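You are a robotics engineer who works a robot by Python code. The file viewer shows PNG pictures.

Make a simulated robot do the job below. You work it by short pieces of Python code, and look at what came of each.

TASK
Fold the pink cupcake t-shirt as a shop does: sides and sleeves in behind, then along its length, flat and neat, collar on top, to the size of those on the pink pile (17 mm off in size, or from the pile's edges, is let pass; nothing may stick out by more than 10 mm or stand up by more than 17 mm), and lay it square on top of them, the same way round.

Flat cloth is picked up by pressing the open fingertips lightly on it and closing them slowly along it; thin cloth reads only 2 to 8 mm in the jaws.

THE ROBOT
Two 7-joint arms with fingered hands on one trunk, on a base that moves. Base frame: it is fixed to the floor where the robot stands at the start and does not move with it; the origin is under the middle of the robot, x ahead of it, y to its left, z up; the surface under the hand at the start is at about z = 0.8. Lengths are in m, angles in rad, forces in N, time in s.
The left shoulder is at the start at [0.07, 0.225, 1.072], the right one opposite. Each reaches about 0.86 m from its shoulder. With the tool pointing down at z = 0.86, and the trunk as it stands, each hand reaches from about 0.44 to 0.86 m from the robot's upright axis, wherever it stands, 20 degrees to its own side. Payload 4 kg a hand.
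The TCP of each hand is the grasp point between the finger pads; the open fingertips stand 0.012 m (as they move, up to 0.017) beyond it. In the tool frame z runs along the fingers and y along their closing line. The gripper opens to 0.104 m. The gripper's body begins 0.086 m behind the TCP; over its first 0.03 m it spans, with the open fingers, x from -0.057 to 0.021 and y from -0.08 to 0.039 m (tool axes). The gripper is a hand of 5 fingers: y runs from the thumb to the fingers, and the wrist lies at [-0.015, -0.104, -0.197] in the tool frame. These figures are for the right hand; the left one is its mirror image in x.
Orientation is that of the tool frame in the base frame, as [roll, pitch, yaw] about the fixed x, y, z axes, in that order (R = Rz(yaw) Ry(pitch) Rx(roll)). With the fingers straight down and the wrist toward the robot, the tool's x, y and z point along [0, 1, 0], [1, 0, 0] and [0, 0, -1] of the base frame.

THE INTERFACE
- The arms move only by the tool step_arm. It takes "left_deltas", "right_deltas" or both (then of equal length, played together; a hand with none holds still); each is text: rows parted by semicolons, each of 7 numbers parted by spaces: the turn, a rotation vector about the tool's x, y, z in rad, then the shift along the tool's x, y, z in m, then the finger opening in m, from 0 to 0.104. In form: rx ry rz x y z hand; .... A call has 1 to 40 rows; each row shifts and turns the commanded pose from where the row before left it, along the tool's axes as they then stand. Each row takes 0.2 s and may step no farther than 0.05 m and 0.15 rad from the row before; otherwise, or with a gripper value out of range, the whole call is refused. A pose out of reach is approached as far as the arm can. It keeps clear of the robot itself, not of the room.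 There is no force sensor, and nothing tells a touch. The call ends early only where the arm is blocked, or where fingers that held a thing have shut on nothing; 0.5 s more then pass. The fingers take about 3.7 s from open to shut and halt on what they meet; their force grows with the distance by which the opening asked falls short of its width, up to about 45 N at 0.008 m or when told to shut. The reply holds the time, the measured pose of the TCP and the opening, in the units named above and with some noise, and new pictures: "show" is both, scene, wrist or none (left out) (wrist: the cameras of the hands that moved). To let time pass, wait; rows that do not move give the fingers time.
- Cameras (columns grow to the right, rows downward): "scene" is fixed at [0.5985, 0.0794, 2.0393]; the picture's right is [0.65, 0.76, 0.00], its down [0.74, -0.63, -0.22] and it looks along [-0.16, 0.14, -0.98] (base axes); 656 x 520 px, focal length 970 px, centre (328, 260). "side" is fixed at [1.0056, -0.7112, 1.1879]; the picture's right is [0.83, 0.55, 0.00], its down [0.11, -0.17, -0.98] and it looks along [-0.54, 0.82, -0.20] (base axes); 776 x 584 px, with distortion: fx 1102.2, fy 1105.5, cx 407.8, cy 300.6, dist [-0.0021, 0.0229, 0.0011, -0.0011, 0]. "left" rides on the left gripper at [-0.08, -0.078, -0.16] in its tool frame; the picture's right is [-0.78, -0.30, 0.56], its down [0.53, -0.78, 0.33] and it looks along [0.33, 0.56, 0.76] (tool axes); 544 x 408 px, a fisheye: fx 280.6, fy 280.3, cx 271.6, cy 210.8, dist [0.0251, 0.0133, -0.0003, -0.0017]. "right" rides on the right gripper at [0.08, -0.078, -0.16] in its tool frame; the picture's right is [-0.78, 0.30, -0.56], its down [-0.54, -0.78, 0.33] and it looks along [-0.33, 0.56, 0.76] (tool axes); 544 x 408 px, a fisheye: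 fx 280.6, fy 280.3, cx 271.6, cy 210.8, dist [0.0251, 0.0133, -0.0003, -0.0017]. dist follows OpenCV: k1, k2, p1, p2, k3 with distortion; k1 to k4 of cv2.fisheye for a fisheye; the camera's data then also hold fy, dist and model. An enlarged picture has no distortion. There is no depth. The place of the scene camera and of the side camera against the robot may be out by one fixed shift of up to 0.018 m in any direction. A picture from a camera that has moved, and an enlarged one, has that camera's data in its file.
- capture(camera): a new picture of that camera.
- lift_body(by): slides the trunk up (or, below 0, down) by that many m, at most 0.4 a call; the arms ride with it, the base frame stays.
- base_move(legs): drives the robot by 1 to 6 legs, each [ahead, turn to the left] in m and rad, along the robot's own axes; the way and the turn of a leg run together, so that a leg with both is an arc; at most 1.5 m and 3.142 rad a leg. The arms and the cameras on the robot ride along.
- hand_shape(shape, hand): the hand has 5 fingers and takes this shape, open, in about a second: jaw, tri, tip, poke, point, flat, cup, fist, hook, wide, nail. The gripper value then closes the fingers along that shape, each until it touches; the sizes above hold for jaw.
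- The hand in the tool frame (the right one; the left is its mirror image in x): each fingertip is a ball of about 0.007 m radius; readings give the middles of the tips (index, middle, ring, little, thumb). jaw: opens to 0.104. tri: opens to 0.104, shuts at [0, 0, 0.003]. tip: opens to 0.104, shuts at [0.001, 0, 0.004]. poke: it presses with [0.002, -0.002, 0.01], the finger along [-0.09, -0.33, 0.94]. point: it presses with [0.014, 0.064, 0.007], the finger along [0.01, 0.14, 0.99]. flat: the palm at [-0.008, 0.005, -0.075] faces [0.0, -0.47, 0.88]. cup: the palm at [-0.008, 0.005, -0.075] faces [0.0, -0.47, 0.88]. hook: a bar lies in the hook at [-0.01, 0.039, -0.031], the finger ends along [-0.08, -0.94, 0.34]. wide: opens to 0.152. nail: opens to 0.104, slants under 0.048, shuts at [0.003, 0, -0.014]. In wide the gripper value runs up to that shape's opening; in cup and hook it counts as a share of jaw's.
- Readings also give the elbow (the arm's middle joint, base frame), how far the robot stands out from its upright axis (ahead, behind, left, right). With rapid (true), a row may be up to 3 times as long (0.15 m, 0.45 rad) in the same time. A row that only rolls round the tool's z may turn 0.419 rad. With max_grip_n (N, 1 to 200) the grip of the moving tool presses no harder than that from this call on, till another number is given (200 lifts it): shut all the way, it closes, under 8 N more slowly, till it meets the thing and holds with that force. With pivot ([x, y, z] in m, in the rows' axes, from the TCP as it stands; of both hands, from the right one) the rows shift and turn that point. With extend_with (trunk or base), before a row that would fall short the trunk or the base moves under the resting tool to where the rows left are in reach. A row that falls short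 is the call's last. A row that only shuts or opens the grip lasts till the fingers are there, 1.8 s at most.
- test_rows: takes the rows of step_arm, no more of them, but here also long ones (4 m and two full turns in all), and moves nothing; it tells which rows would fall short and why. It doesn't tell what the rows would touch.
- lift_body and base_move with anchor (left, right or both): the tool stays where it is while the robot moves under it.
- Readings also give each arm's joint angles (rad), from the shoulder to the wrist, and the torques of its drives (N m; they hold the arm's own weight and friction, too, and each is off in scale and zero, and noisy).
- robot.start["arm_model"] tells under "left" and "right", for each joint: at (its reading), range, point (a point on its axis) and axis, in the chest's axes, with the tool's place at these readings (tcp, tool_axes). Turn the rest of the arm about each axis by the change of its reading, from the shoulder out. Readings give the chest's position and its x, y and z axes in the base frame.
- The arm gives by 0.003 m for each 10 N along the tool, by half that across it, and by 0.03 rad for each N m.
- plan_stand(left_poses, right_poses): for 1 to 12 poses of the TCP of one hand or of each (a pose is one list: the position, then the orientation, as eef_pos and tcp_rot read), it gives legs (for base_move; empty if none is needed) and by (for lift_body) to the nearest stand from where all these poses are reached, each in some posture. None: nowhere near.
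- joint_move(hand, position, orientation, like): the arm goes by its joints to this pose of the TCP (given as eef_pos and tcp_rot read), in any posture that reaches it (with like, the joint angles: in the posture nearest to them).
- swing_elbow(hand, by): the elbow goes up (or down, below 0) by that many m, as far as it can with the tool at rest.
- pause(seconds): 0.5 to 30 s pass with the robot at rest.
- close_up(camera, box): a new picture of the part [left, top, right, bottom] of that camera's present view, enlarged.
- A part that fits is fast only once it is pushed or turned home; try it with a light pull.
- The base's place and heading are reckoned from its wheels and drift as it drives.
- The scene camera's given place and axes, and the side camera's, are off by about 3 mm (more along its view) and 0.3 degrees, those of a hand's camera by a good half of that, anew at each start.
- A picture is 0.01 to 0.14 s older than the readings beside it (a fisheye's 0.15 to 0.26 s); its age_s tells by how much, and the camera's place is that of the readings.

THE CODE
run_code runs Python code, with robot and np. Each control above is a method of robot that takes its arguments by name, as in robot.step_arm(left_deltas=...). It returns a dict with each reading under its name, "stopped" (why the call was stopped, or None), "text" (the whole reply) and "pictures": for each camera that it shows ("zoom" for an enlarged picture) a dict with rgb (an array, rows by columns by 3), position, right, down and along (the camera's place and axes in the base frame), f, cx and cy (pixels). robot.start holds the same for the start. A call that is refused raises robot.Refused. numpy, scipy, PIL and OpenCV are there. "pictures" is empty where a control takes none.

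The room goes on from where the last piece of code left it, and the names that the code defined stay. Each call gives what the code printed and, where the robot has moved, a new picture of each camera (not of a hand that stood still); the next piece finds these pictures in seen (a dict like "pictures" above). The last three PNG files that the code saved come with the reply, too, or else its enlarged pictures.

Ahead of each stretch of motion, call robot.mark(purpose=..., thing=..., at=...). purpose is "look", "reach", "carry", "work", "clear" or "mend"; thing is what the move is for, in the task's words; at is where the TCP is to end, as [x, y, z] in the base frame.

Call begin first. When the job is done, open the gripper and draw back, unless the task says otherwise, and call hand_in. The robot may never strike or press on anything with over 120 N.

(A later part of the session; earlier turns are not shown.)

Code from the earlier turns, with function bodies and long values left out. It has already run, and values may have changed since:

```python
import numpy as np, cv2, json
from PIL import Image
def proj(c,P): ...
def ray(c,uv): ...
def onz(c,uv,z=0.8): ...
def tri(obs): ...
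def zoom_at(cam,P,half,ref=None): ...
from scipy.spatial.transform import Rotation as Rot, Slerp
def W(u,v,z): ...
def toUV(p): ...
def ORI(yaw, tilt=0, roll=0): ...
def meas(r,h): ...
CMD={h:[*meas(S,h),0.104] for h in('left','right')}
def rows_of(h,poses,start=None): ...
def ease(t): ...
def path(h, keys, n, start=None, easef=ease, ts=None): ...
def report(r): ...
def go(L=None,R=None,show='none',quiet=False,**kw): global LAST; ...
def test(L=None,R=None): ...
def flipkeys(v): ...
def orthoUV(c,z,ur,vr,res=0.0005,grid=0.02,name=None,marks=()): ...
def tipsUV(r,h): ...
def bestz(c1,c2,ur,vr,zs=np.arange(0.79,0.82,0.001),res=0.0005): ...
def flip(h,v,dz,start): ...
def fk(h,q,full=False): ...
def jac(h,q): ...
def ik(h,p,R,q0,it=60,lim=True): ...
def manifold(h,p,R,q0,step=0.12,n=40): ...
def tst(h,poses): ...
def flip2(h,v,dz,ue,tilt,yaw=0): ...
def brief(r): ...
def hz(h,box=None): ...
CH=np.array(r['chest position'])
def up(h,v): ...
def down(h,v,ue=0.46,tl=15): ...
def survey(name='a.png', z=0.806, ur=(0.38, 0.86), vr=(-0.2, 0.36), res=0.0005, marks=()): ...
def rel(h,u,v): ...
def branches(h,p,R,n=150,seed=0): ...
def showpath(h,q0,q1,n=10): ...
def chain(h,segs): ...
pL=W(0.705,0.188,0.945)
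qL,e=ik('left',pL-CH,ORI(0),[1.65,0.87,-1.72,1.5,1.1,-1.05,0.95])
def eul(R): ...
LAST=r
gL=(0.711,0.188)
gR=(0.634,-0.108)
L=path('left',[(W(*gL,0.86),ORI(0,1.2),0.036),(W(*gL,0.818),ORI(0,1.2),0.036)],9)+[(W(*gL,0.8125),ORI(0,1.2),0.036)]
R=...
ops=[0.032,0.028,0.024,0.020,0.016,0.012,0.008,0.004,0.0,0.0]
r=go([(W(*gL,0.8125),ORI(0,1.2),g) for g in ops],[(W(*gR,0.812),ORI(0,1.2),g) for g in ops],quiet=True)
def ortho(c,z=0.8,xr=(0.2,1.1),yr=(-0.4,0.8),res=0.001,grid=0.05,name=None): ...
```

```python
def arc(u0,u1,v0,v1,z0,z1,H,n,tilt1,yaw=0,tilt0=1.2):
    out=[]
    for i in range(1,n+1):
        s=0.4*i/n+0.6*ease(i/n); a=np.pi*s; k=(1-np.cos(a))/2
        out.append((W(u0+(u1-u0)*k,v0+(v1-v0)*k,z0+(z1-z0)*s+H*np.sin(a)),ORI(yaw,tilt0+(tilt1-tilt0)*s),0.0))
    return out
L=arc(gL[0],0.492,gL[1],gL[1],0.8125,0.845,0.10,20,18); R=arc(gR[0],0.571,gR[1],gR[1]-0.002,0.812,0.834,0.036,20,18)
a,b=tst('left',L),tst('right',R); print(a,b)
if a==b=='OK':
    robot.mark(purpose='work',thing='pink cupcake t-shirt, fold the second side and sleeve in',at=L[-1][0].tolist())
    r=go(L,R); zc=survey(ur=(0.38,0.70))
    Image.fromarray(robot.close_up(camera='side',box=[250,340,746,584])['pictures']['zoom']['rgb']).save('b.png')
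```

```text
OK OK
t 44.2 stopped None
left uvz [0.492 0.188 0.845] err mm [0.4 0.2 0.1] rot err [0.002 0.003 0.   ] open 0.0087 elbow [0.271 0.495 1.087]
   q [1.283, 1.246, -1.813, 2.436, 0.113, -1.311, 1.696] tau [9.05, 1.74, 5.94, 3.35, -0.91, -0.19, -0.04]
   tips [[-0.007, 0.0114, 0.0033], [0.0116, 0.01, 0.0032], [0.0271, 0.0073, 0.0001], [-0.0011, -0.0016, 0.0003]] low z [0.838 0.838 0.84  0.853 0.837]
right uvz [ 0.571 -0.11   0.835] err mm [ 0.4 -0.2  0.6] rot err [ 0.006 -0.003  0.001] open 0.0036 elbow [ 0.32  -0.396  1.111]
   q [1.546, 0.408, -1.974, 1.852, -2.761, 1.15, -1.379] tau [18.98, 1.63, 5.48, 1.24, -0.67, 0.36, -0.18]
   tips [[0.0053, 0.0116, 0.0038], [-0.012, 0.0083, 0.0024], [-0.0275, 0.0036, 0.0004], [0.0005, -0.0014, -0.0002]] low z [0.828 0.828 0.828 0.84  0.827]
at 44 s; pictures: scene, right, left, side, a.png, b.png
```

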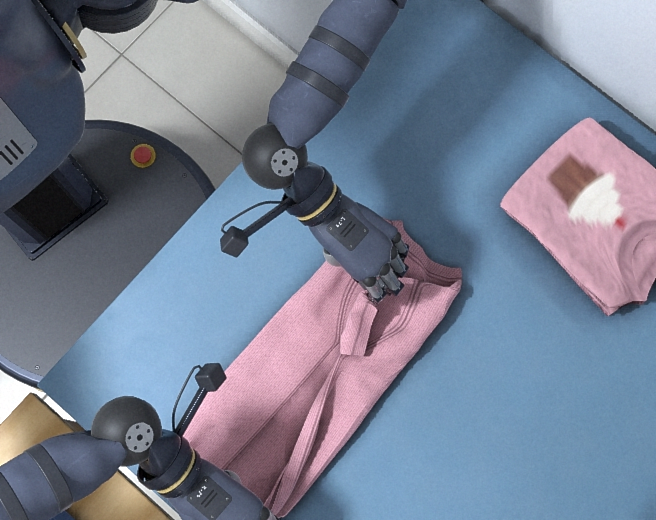

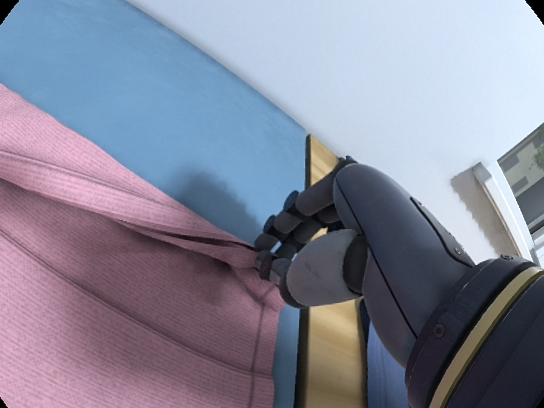

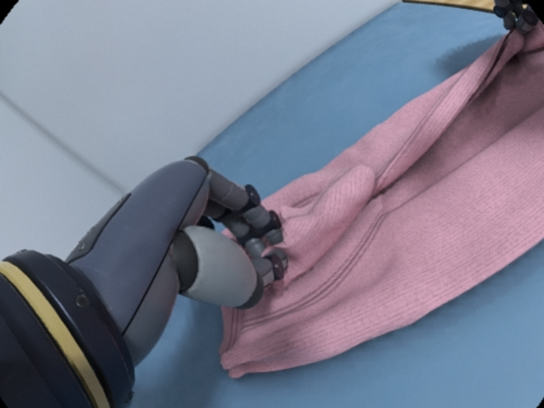

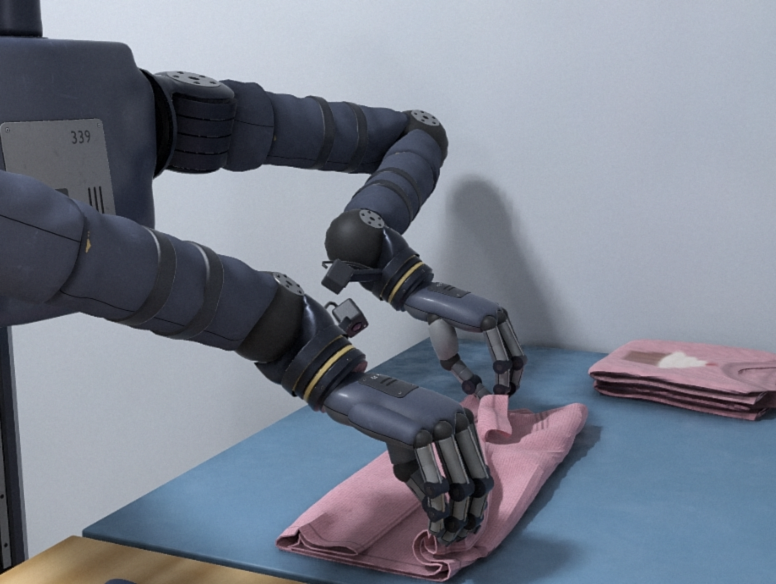

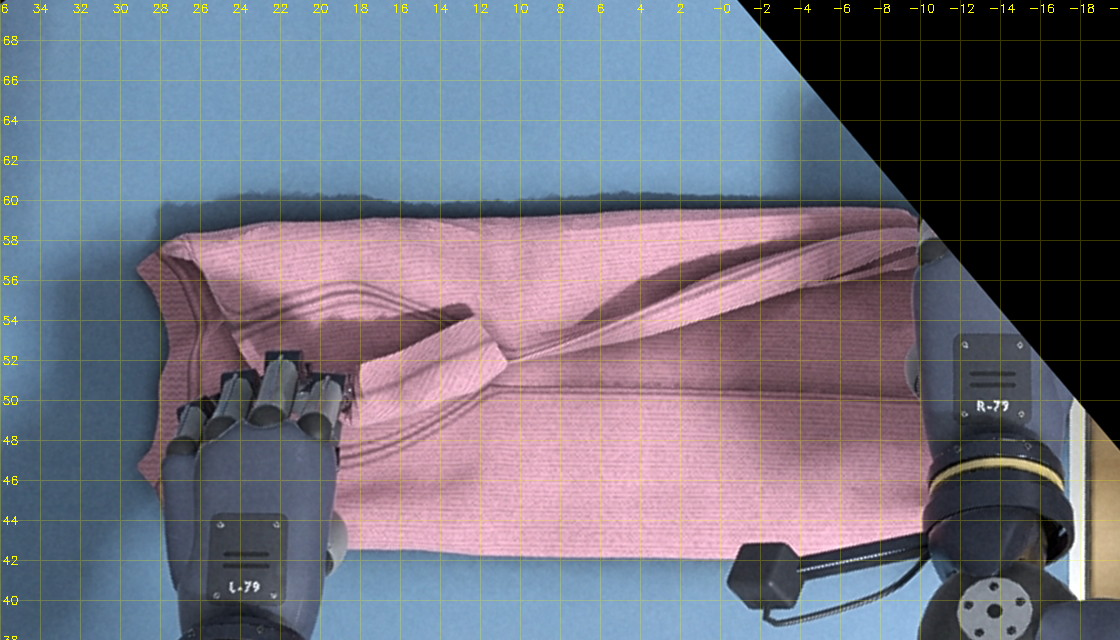

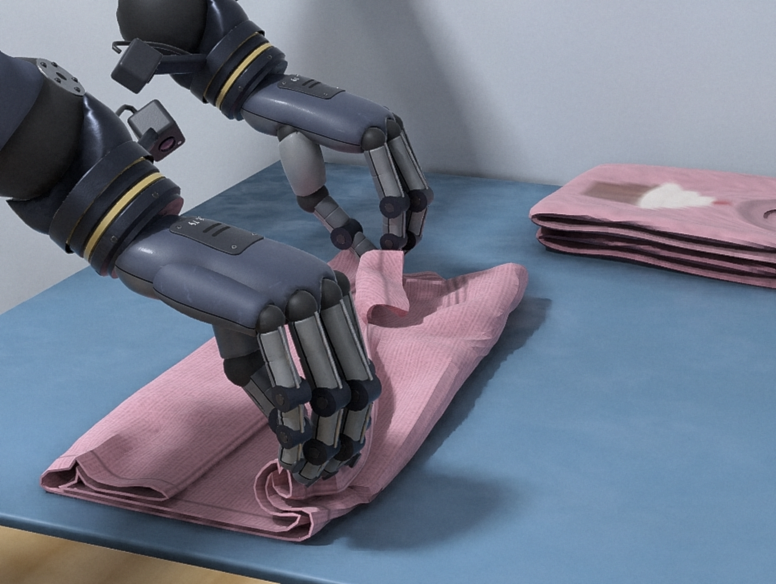

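```python
L=path('left',[(W(0.535,0.194,0.885),ORI(0,14),0),(W(0.535,0.196,0.872),ORI(0,16),0),(W(0.519,0.196,0.846),ORI(0,22),0)],10)
R=path('right',[(W(0.588,-0.11,0.848),ORI(0,18),0),(W(0.590,-0.11,0.843),ORI(0,20),0),(W(0.583,-0.11,0.835),ORI(0,24),0)],10)
a,b=tst('left',L),tst('right',R); print(a,b)
if a==b=='OK':
    robot.mark(purpose='work',thing='pink cupcake t-shirt, set the second crease to the width of the pile',at=L[-1][0].tolist())
    r=go(L,R); zc=survey(ur=(0.38,0.70))
    Image.fromarray(robot.close_up(camera='side',box=[250,340,746,584])['pictures']['zoom']['rgb']).save('b.png')
```

```text
OK OK
t 46.6 stopped None
left uvz [0.52  0.196 0.846] err mm [0.8 0.1 0.1] rot err [ 0.001 -0.001 -0.003] open 0.0087 elbow [0.27  0.495 1.087]
   q [1.285, 1.251, -1.824, 2.368, 0.033, -1.246, 1.723] tau [9.24, 1.84, 6.36, 3.4, -0.93, -0.22, 0.06]
   tips [[-0.007, 0.0114, 0.0033], [0.0116, 0.01, 0.0032], [0.0271, 0.0073, 0.0001], [-0.0011, -0.0016, 0.0003]] low z [0.84  0.84  0.842 0.854 0.838]
right uvz [ 0.583 -0.11   0.836] err mm [-0.3 -0.4  1. ] rot err [ 0.002 -0.001 -0.002] open 0.0036 elbow [ 0.335 -0.36   1.165]
   q [1.731, 0.279, -2.262, 1.847, -2.855, 1.108, -1.038] tau [18.72, 1.09, 4.59, -0.41, -0.69, 0.78, -0.11]
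   tips [[0.0053, 0.0116, 0.0038], [-0.012, 0.0083, 0.0024], [-0.0275, 0.0036, 0.0004], [0.0005, -0.0014, -0.0002]] low z [0.83  0.83  0.83  0.842 0.829]
at 47 s; pictures: scene, right, left, side, a.png, b.png
```

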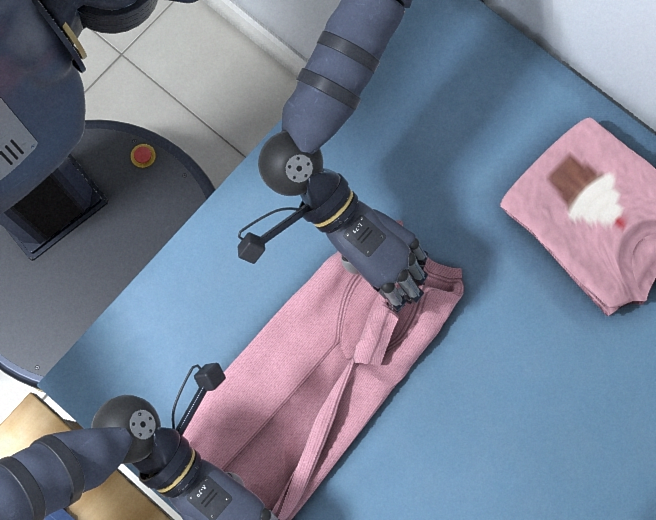

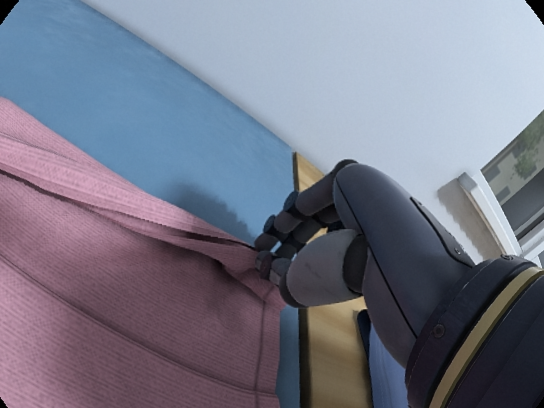

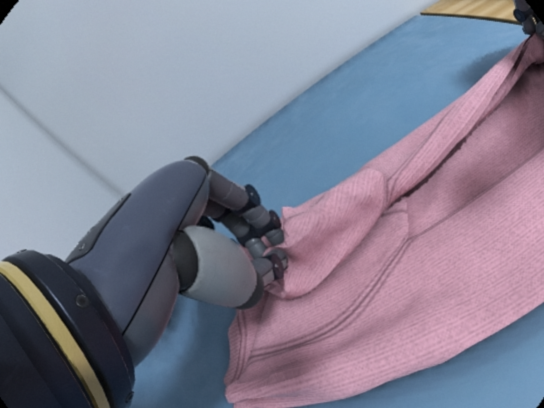

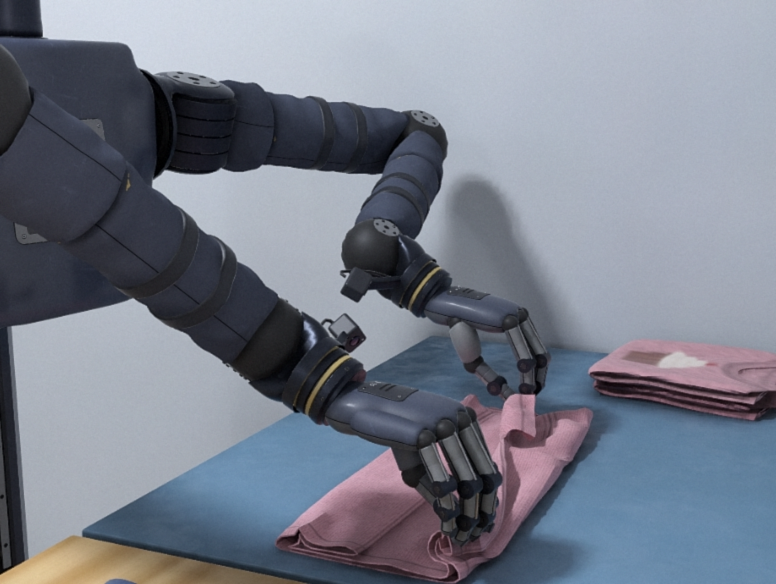

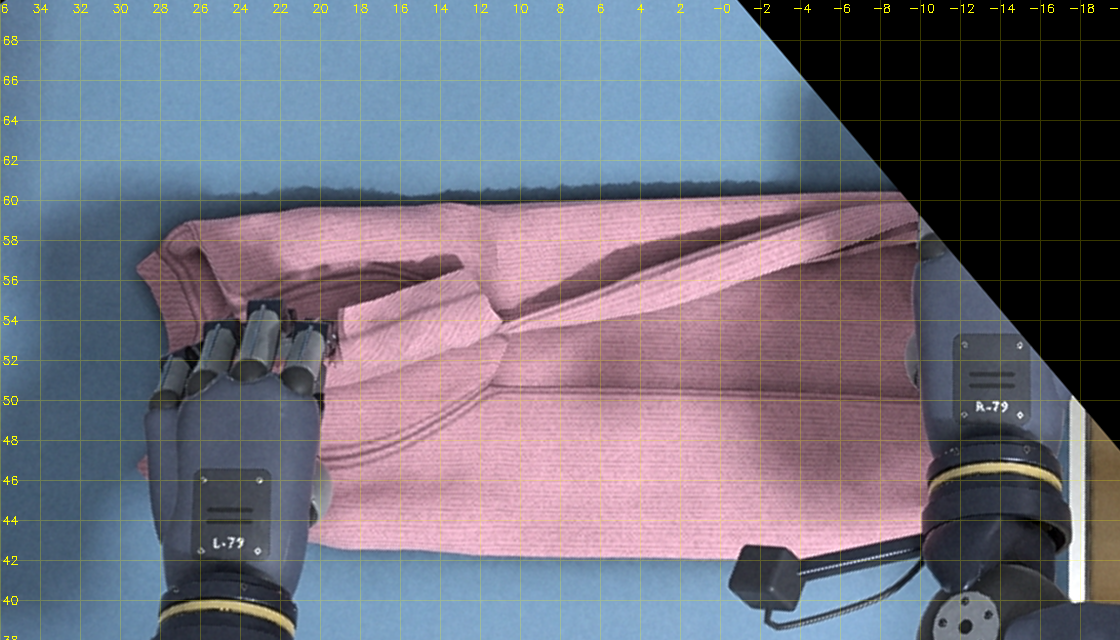

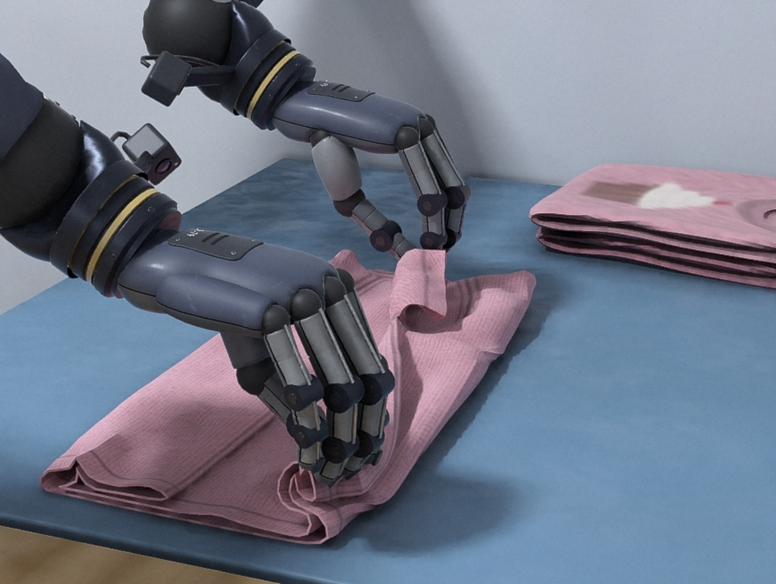

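```python
L=[(W(u,0.196-dv,z),ORI(0,t),g) for u,dv,z,t,g in [(0.516,0,0.846,20,0.014),(0.510,0,0.846,17,0.024),(0.503,0.002,0.845,13,0.034),(0.494,0.005,0.844,9,0.038),(0.482,0.009,0.843,6,0.038),(0.468,0.012,0.843,3,0.038),(0.455,0.014,0.844,0,0.038),(0.447,0.015,0.850,-2,0.038),(0.446,0.015,0.865,-4,0.038),(0.452,0.015,0.885,-5,0.038)]]
R=[(W(u,-0.11,z),ORI(0,t),g) for u,z,t,g in [(0.579,0.835,22,0.012),(0.572,0.835,18,0.022),(0.564,0.834,14,0.032),(0.554,0.832,10,0.036),(0.541,0.831,7,0.036),(0.527,0.830,5,0.036),(0.513,0.831,3,0.036),(0.503,0.838,2,0.036),(0.498,0.858,1,0.036),(0.497,0.885,0,0.036)]]
a,b=tst('left',L),tst('right',R); print(a,b)
if a==b=='OK':
    robot.mark(purpose='clear',thing='pink cupcake t-shirt, let go of the second fold and stroke it flat',at=L[-1][0].tolist())
    r=go(L,R); zc=survey(ur=(0.38,0.70))
    Image.fromarray(robot.close_up(camera='side',box=[250,340,746,584])['pictures']['zoom']['rgb']).save('b.png')
```

```text
OK OK
t 49.4 stopped None
left uvz [0.452 0.181 0.886] err mm [0.2 0.  0.7] rot err [-0.002  0.003 -0.003] open 0.039 elbow [0.279 0.492 1.12 ]
   q [1.532, 1.241, -1.681, 2.426, 0.895, -1.388, 1.431] tau [10.35, 0.38, 6.56, 1.61, -0.54, 0.12, -0.04]
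   tips [[-0.0055, 0.0262, 0.0035], [0.0109, 0.0259, 0.0039], [0.0268, 0.0264, 0.0004], [0.0001, -0.0269, 0.0034]] low z [0.873 0.873 0.876 0.888 0.878]
right uvz [ 0.497 -0.11   0.886] err mm [-0.4  0.2  1.4] rot err [-0.002 -0.     0.   ] open 0.0351 elbow [ 0.306 -0.372  1.251]
   q [2.009, 0.333, -2.201, 2.009, -2.136, 0.965, -1.374] tau [17.4, 1.83, 4.31, -1.28, -0.42, 0.25, -0.18]
   tips [[0.006, 0.0251, 0.0039], [-0.0108, 0.0253, 0.0038], [-0.0282, 0.0253, -0.0005], [0.0009, -0.0266, 0.0032]] low z [0.875 0.876 0.88  0.891 0.876]
at 49 s; pictures: scene, right, left, side, a.png, b.png
```

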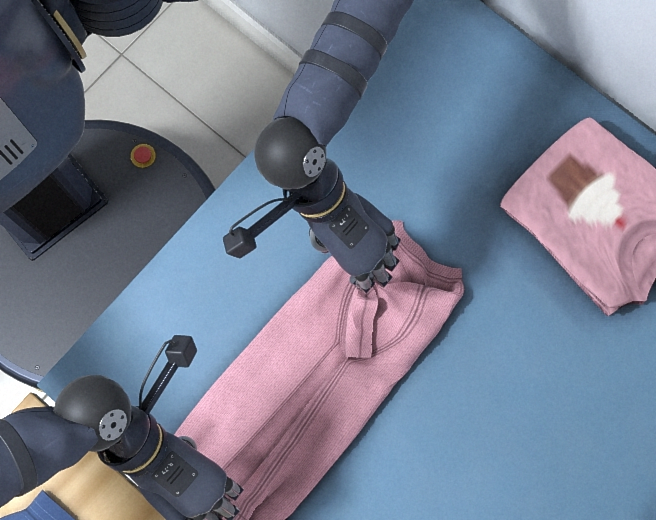

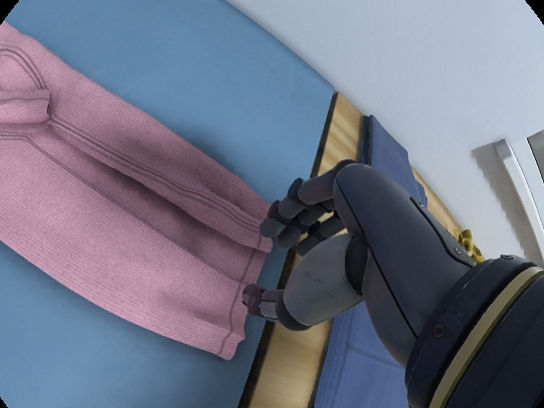

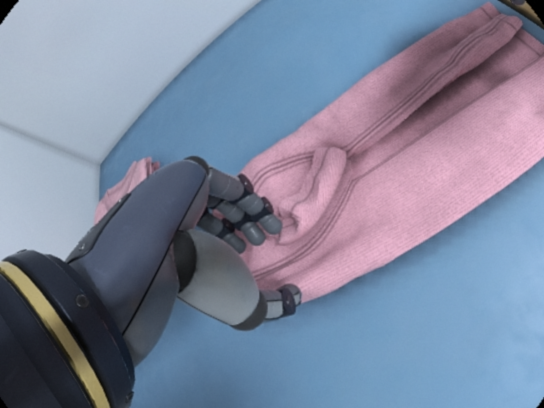

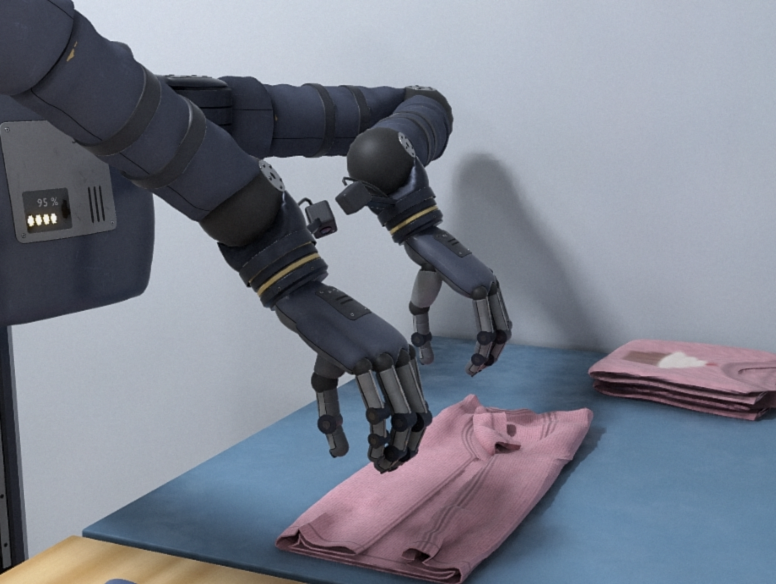

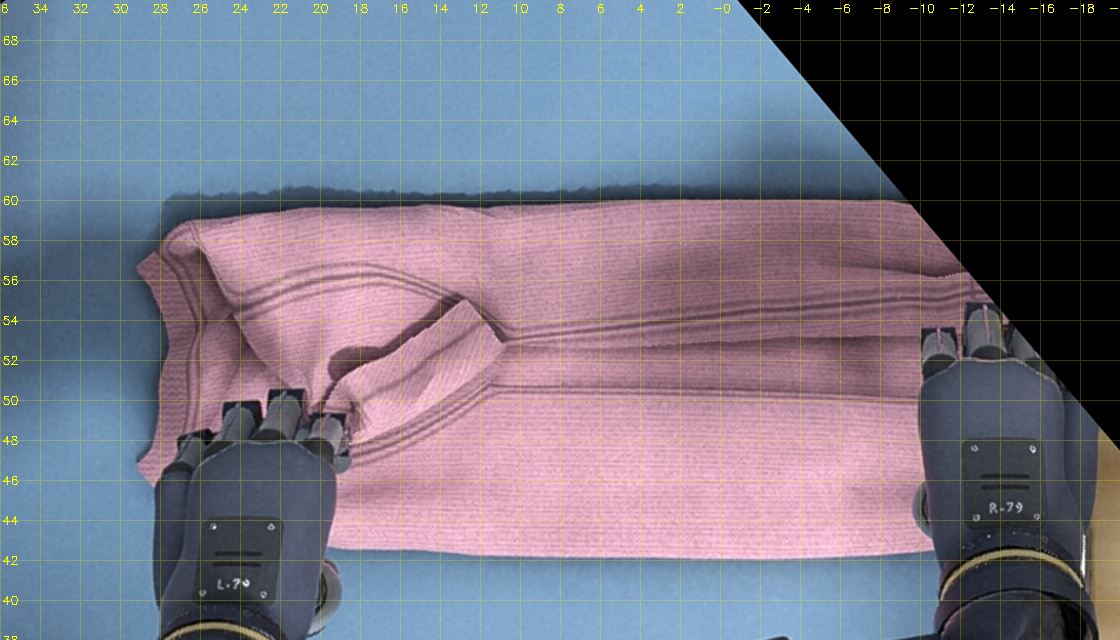

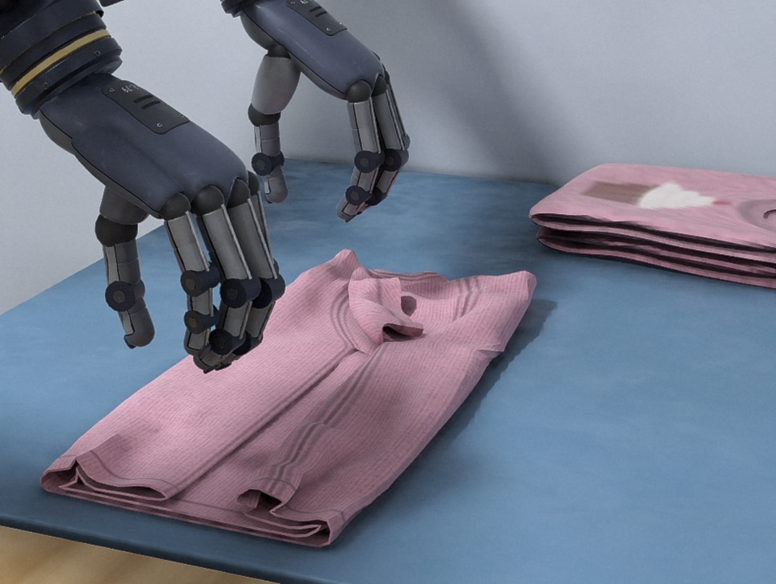

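```python
P5=dict(seen)
zs=robot.close_up(camera='scene',box=[320,210,480,370])['pictures']['zoom']
zd=robot.close_up(camera='side',box=[430,370,610,490])['pictures']['zoom']
zl=robot.close_up(camera='left',box=[240,120,380,290])['pictures']['zoom']
Image.fromarray(zs['rgb']).save('a.png');Image.fromarray(zd['rgb']).save('b.png');Image.fromarray(zl['rgb']).save('c.png')
```

```text
at 49 s; pictures: a.png, b.png, c.png
```

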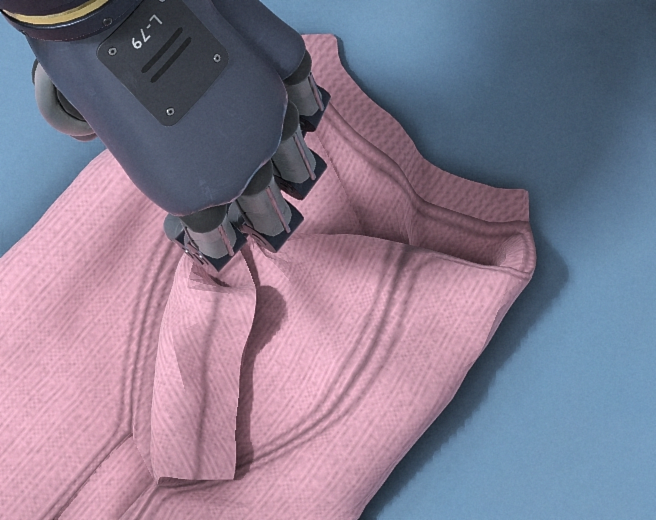

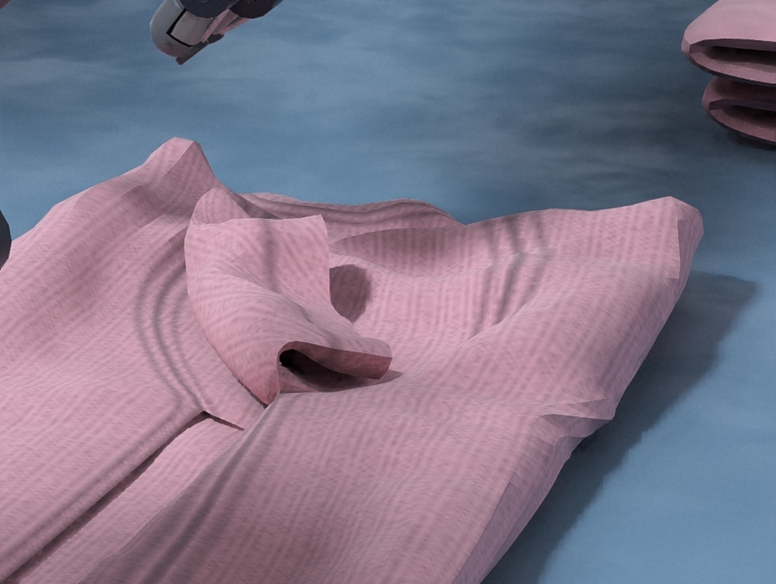

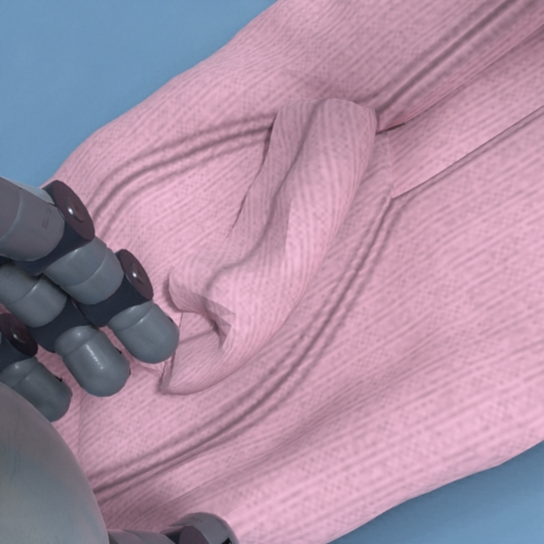

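```python
def T(n,*obs):
    p,e=tri([(c,np.array(uv,float)) for c,uv in obs]); print(n,toUV(p),[x.tolist() for x in e]); return p
T('cuff low corner',(zs,(234,478)),(zd,(390,346)),(zl,(277,108)))
T('cuff top corner',(zs,(256,285)),(zd,(322,216)),(zl,(172,268)))
T('armpit1',(zs,(132,432)),(zd,(204,411)),(zl,(391,197)))
T('armpit2',(zs,(157,484)),(zd,(277,393)),(zl,(376,130)))
T('far shoulder',(zs,(530,270)),(zd,(672,198)))
T('armhole top',(zs,(402,241)),(zd,(520,216)))
T('near shoulder',(P5['scene'],(380,217)),(zd,(180,140)))
```

```text
cuff low corner [0.554 0.127 0.827] [[4.9, -0.8], [-9.3, 2.4], [0.1, -3.3]]
cuff top corner [0.516 0.183 0.839] [[3.7, 15.5], [-12.1, -3.2], [-9.0, 12.4]]
armpit1 [0.512 0.115 0.81 ] [[4.1, 4.9], [-12.1, -0.5], [-4.2, 1.8]]
armpit2 [0.532 0.106 0.819] [[4.7, -0.2], [-15.5, 5.1], [-4.7, -5.0]]
far shoulder [0.587 0.262 0.829] [[-3.6, -1.6], [6.1, 0.1]]
armhole top [0.547 0.241 0.825] [[10.8, 4.6], [-18.4, -0.4]]
near shoulder [0.446 0.273 0.824] [[1.4, 0.5], [-7.2, -0.4]]
at 49 s; pictures: none, as the robot has not moved
```

```python
yw=26
L=path('left',[(W(0.52,0.178,0.878),ORI(14,0),0.012),(W(0.556,0.170,0.856),ORI(yw,0),0.004),(W(0.556,0.168,0.837),ORI(yw,0),0.004)],8)
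L+=path('left',[(W(0.51,0.146,0.834),ORI(yw,0),0.004),(W(0.468,0.125,0.831),ORI(yw,0),0.004)],9,start=L[-1])
L+=path('left',[(W(0.458,0.118,0.845),ORI(yw-4,0),0.008),(W(0.465,0.10,0.89),ORI(10,0),0.03)],4,start=L[-1])
a=tst('left',L); print(a)
if a=='OK':
    robot.mark(purpose='work',thing='pink cupcake t-shirt, stroke the turned-back cuff flat',at=L[-5][0].tolist())
    r=go(L); zc=survey(ur=(0.38,0.70))
    Image.fromarray(robot.close_up(camera='side',box=[250,340,746,584])['pictures']['zoom']['rgb']).save('b.png')
```

```text
OK
t 54.0 stopped None
left uvz [0.466 0.1   0.891] err mm [ 0.5 -0.   0.8] rot err [-0.004  0.    -0.001] open 0.0294 elbow [0.372 0.405 1.114]
   q [1.52, 0.852, -1.674, 2.36, 0.822, -1.679, 1.843] tau [12.44, -0.48, 6.74, 1.48, -0.77, -0.11, 0.05]
   tips [[-0.0061, 0.0216, 0.0042], [0.0109, 0.0218, 0.0038], [0.0261, 0.0222, 0.0002], [0.0009, -0.0237, 0.0023]] low z [0.88  0.88  0.884 0.896 0.881]
right uvz [ 0.497 -0.11   0.886] err mm [-0.3  0.1  0.7] rot err [-0. -0.  0.] open 0.0351 elbow [ 0.307 -0.372  1.251]
   q [2.005, 0.333, -2.203, 2.007, -2.138, 0.965, -1.372] tau [17.85, 1.83, 4.79, -1.26, -0.55, 0.4, -0.08]
   tips [[0.006, 0.0251, 0.0039], [-0.0108, 0.0253, 0.0038], [-0.0282, 0.0253, -0.0005], [0.0009, -0.0266, 0.0032]] low z [0.875 0.875 0.879 0.891 0.875]
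at 54 s; pictures: scene, left, side, a.png, b.png
```

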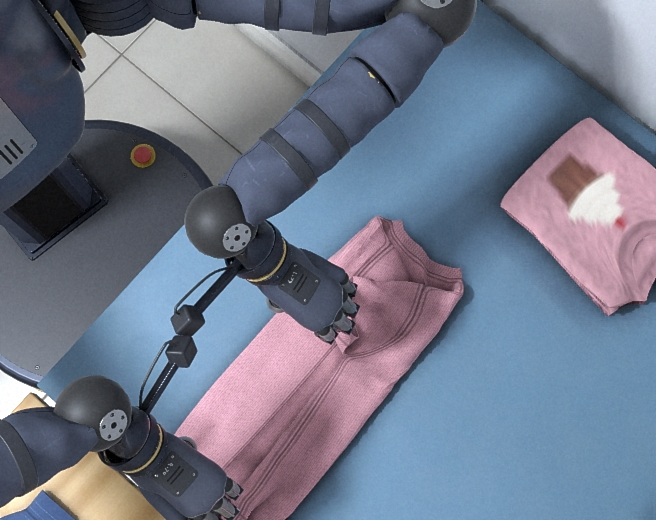

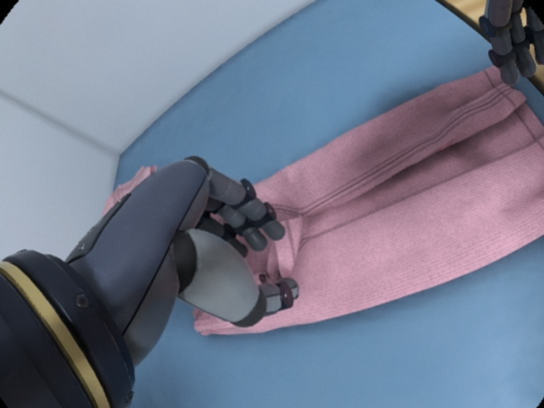

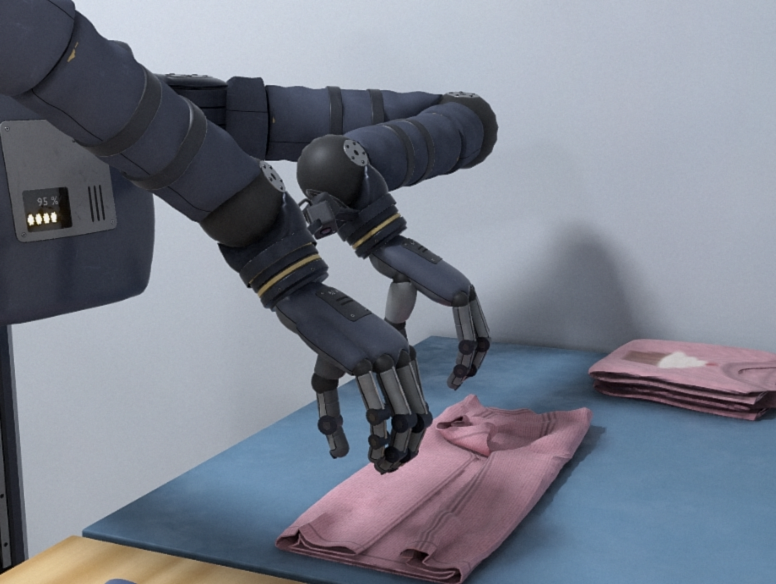

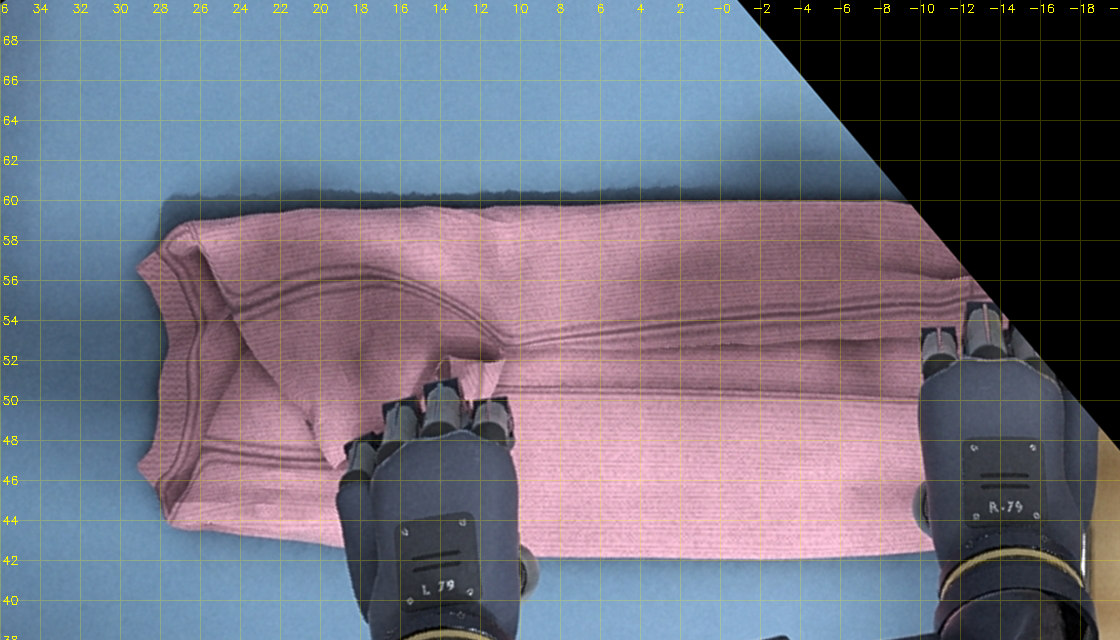

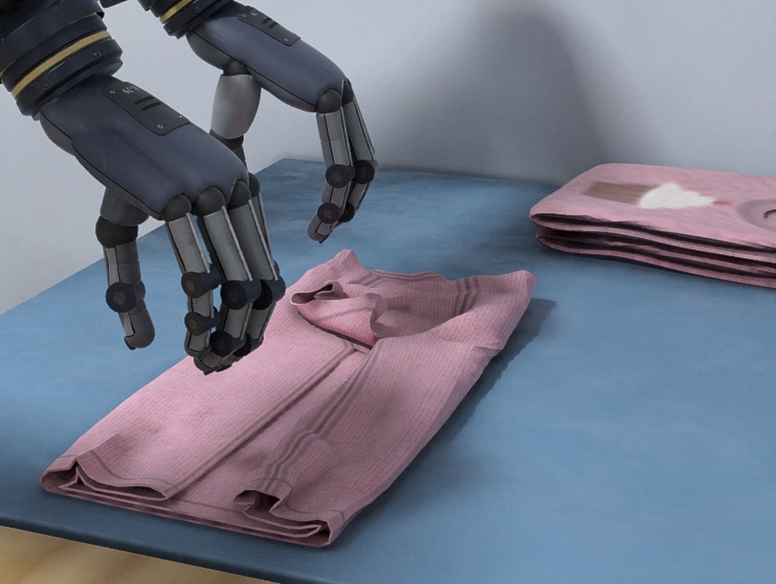

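```python
P6=dict(seen)
zs=robot.close_up(camera='scene',box=[310,260,430,370])['pictures']['zoom']
zd=robot.close_up(camera='side',box=[410,380,560,480])['pictures']['zoom']
zl=robot.close_up(camera='left',box=[230,190,350,310])['pictures']['zoom']
zr=robot.close_up(camera='right',box=[0,40,130,170])['pictures']['zoom']
Image.fromarray(zs['rgb']).save('a.png');Image.fromarray(zd['rgb']).save('b.png');Image.fromarray(np.hstack([zl['rgb'],zr['rgb']])).save('c.png')
```

```text
at 54 s; pictures: a.png, b.png, c.png
```

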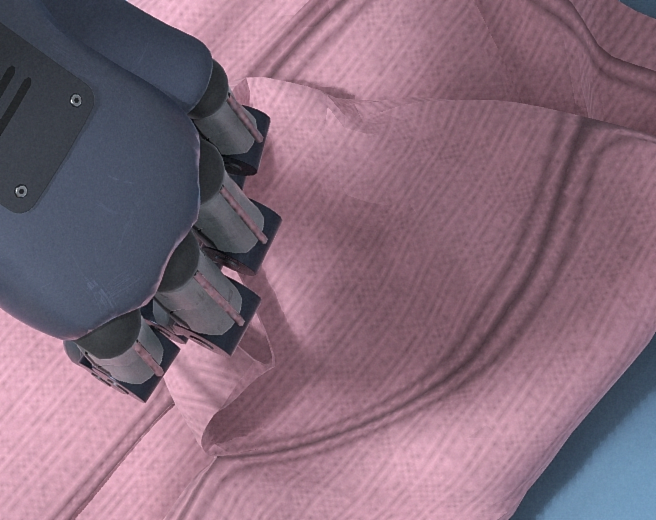

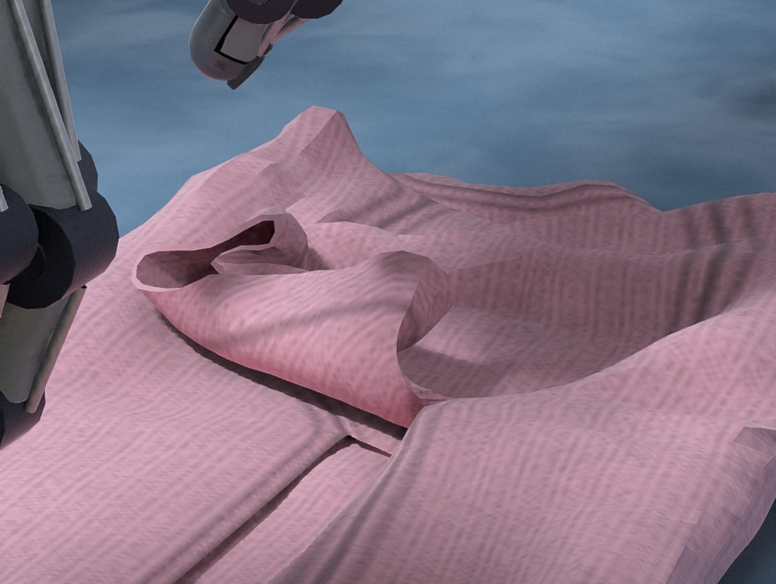

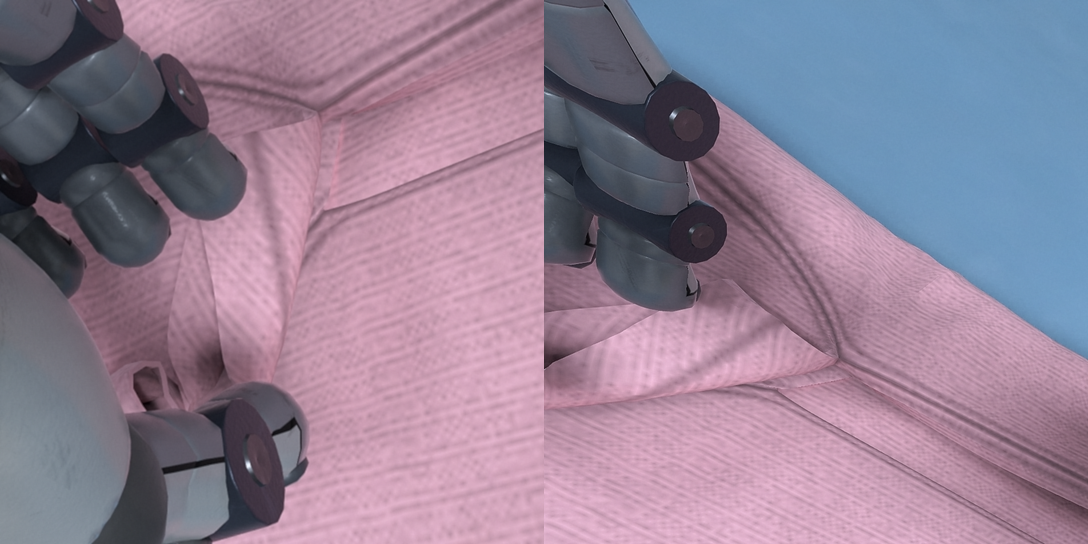

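```python
L=path('left',[(W(0.485,0.15,0.885),ORI(-40,0),0.012),(W(0.500,0.174,0.86),ORI(-80,0),0.004),(W(0.500,0.172,0.836),ORI(-90,0),0.004)],17,ts=[0.5,0.85,1.0],easef=lambda t:0.6*t+0.4*ease(t))
L+=path('left',[(W(0.497,0.125,0.833),ORI(-90,0),0.004),(W(0.492,0.078,0.829),ORI(-90,0),0.004)],9,start=L[-1])
L+=path('left',[(W(0.495,0.066,0.845),ORI(-90,0),0.012),(W(0.55,0.05,0.90),ORI(-90,0),0.036)],5,start=L[-1])
test(L); a=tst('left',L)
if a=='OK':
    robot.mark(purpose='work',thing='pink cupcake t-shirt, stroke the corner of the cuff flat',at=L[-6][0].tolist())
    r=go(L); zc=survey(ur=(0.38,0.70))
    Image.fromarray(robot.close_up(camera='side',box=[250,340,746,584])['pictures']['zoom']['rgb']).save('b.png')
```

```text
left max step 0.0281 max turn 0.14
every row is in reach
left fingertips at the last pose, as now bent (base frame): [[0.533, 0.115, 0.896], [0.549, 0.118, 0.896], [0.565, 0.121, 0.9], [0.581, 0.121, 0.912], [0.532, 0.161, 0.897]]
t 60.6 stopped None
left uvz [0.55  0.05  0.901] err mm [-0.1 -0.2  0.7] rot err [-0.002 -0.005 -0.002] open 0.0348 elbow [0.376 0.399 1.129]
   q [1.588, 0.829, -1.686, 1.648, 2.004, -0.955, -0.747] tau [16.83, -0.7, 8.49, 0.77, 0.43, 0.76, 0.06]
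   tips [[-0.006, 0.0255, 0.0043], [0.0112, 0.0249, 0.0035], [0.0269, 0.0255, 0.0002], [0.0005, -0.0267, 0.0027]] low z [0.889 0.89  0.893 0.906 0.891]
right uvz [ 0.497 -0.11   0.886] err mm [-0.3  0.1  0.9] rot err [-0. -0.  0.] open 0.0351 elbow [ 0.306 -0.372  1.251]
   q [2.007, 0.333, -2.201, 2.007, -2.136, 0.965, -1.374] tau [17.56, 1.22, 4.7, -1.21, -0.46, 0.2, -0.13]
   tips [[0.006, 0.0251, 0.0039], [-0.0108, 0.0253, 0.0038], [-0.0282, 0.0253, -0.0005], [0.0009, -0.0266, 0.0032]] low z [0.875 0.875 0.879 0.891 0.876]
at 61 s; pictures: scene, left, side, a.png, b.png
```

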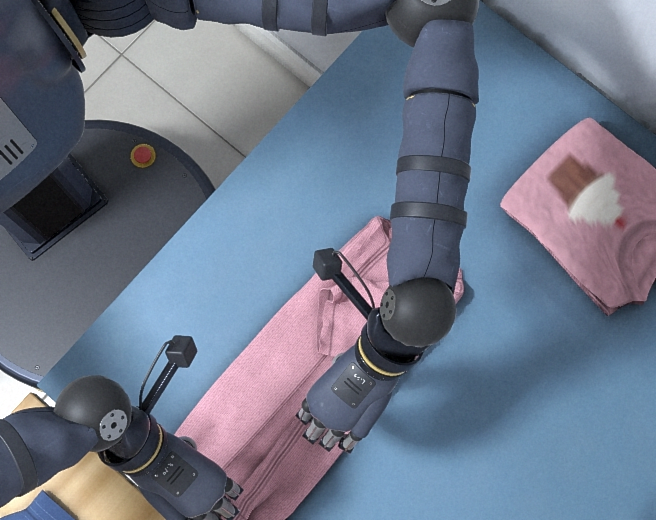

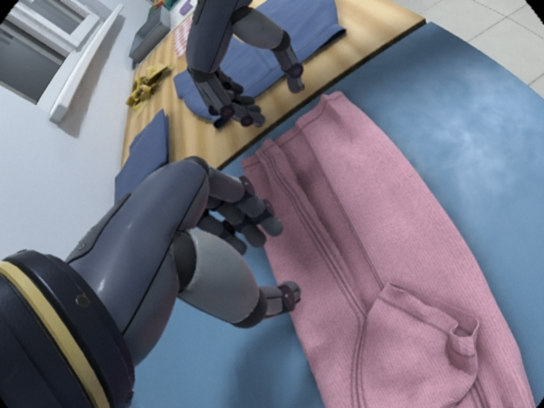

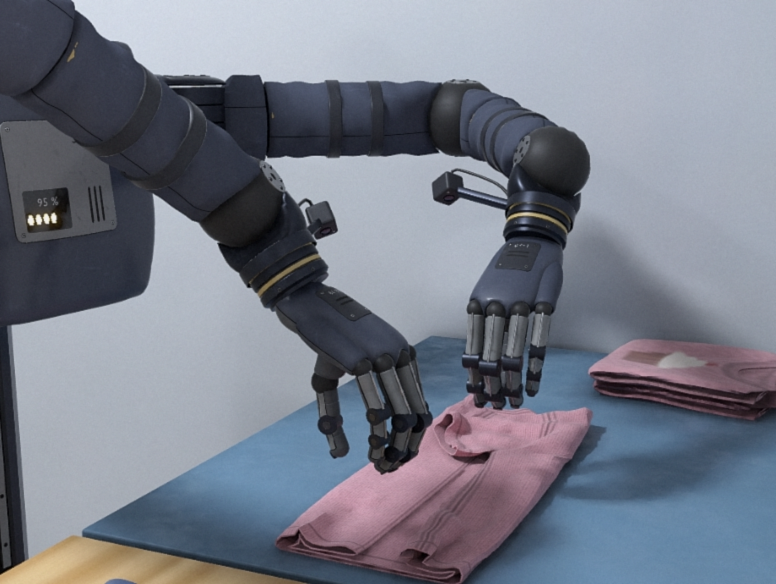

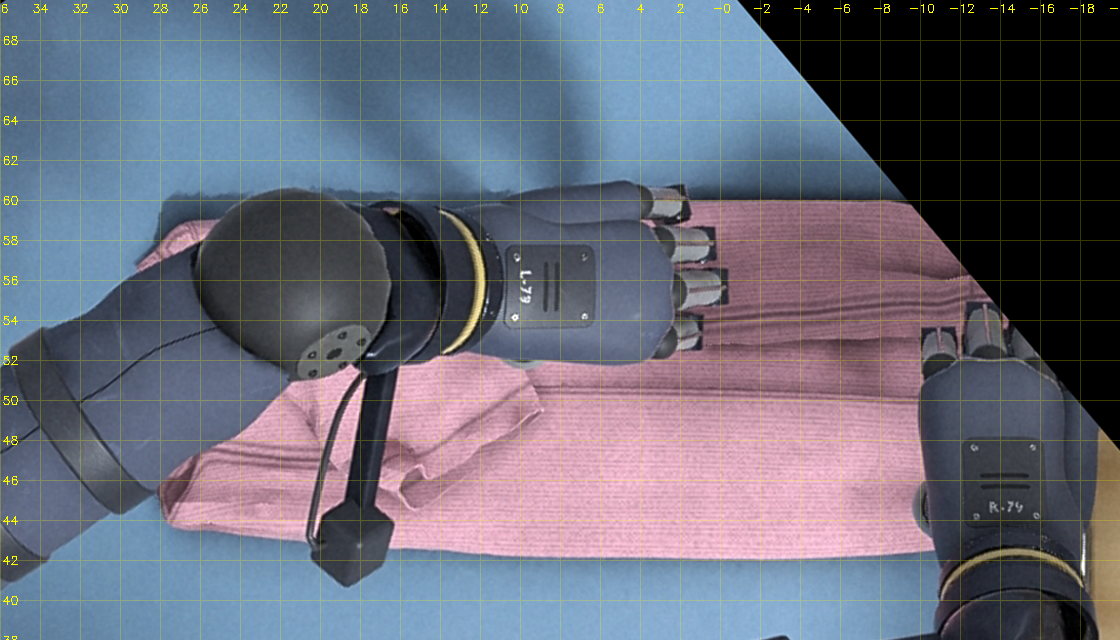

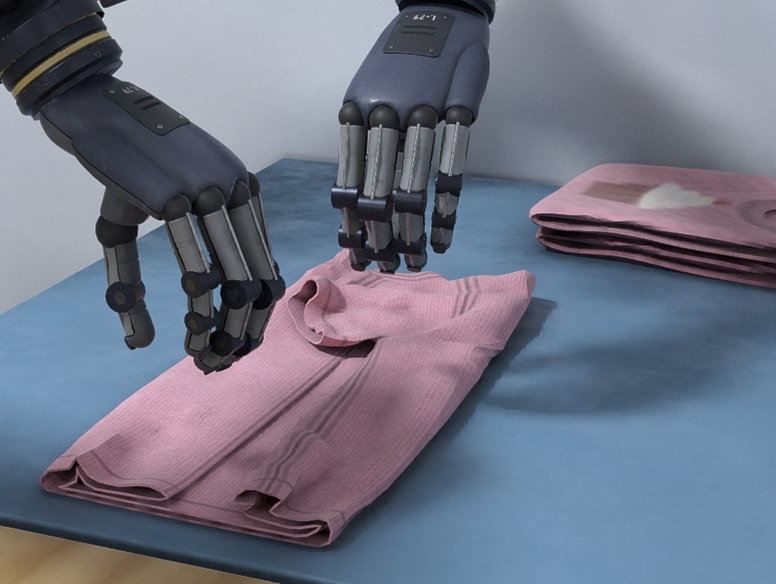

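```python
pR=W(0.452,-0.125,0.905)
print('now',LAST['right_joint angles'])
for m,q in branches('right',pR,ORI(90))[:8]: print(round(m,2),q,toUV(jac('right',q)[3][3]+CH))
qR=branches('right',pR,ORI(90))[0][1]
showpath('right',LAST['right_joint angles'],qR)
P7=dict(seen)
zl=robot.close_up(camera='left',box=[230,70,400,200])['pictures']['zoom']
zr=robot.close_up(camera='right',box=[160,180,300,380])['pictures']['zoom']
Image.fromarray(np.hstack([orthoUV(c,0.808,(0.40,0.63),(-0.19,-0.05),0.0003,0.01) for c in (zl,zr)])).save('a.png')
```

```text
now [2.007, 0.333, -2.201, 2.007, -2.136, 0.965, -1.374]
0.74 [ 1.239  0.646 -1.225  1.777  1.742 -1.251 -0.697] [ 0.262 -0.457  1.049]
0.72 [ 1.709  0.659 -1.845  1.777  2.124 -0.88  -0.856] [ 0.27  -0.462  1.164]
0.63 [ 1.776  0.641 -1.935  1.777 -0.944  0.831  2.241] [ 0.271 -0.457  1.182]
0.55 [ 1.207  0.636 -1.182  1.777 -1.423  1.279  2.449] [ 0.262 -0.454  1.041]
0.25 [ 0.811  0.344 -0.586  1.777  1.348 -1.759 -0.711] [ 0.253 -0.372  0.928]
0.13 [ 2.121  0.429 -2.436  1.777 -0.278  0.604  1.758] [ 0.278 -0.401  1.279]
0.1 [ 0.738  0.221 -0.442  1.776 -1.919  1.904  2.387] [ 0.251 -0.334  0.905]
0.0 [ 2.121  0.429 -2.436  1.777  2.862 -0.603 -1.383] [ 0.278 -0.401  1.279]
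  tcp [ 0.497 -0.11   0.891] wrist [ 0.393 -0.125  1.088] elbow [ 0.307 -0.372  1.256] tool z [ 0. -0. -1.]
  tcp [ 0.437 -0.032  0.889] wrist [ 0.397 -0.119  1.091] elbow [ 0.311 -0.382  1.233] tool z [-0.3   0.42 -0.85]
  tcp [0.408 0.042 0.939] wrist [ 0.403 -0.118  1.095] elbow [ 0.313 -0.391  1.211] tool z [-0.4   0.79 -0.47]
  tcp [0.423 0.087 1.015] wrist [ 0.41  -0.119  1.099] elbow [ 0.313 -0.4    1.189] tool z [-0.24  0.97  0.  ]
  tcp [0.478 0.09  1.083] wrist [ 0.418 -0.125  1.103] elbow [ 0.311 -0.409  1.167] tool z [0.12 0.92 0.37]
  tcp [0.551 0.052 1.114] wrist [ 0.427 -0.134  1.106] elbow [ 0.307 -0.418  1.145] tool z [0.55 0.67 0.49]
  tcp [ 0.611 -0.008  1.095] wrist [ 0.436 -0.146  1.108] elbow [ 0.302 -0.426  1.124] tool z [0.89 0.33 0.32]
  tcp [ 0.633 -0.067  1.035] wrist [ 0.445 -0.163  1.109] elbow [ 0.294 -0.434  1.104] tool z [ 1.    0.04 -0.08]
  tcp [ 0.607 -0.107  0.964] wrist [ 0.453 -0.182  1.109] elbow [ 0.285 -0.442  1.084] tool z [ 0.84 -0.12 -0.54]
  tcp [ 0.54  -0.123  0.913] wrist [ 0.461 -0.204  1.106] elbow [ 0.274 -0.45   1.066] tool z [ 0.46 -0.11 -0.88]
  tcp [ 0.452 -0.125  0.905] wrist [ 0.467 -0.229  1.102] elbow [ 0.262 -0.457  1.049] tool z [ 0. -0. -1.]
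at 61 s; pictures: a.png
```

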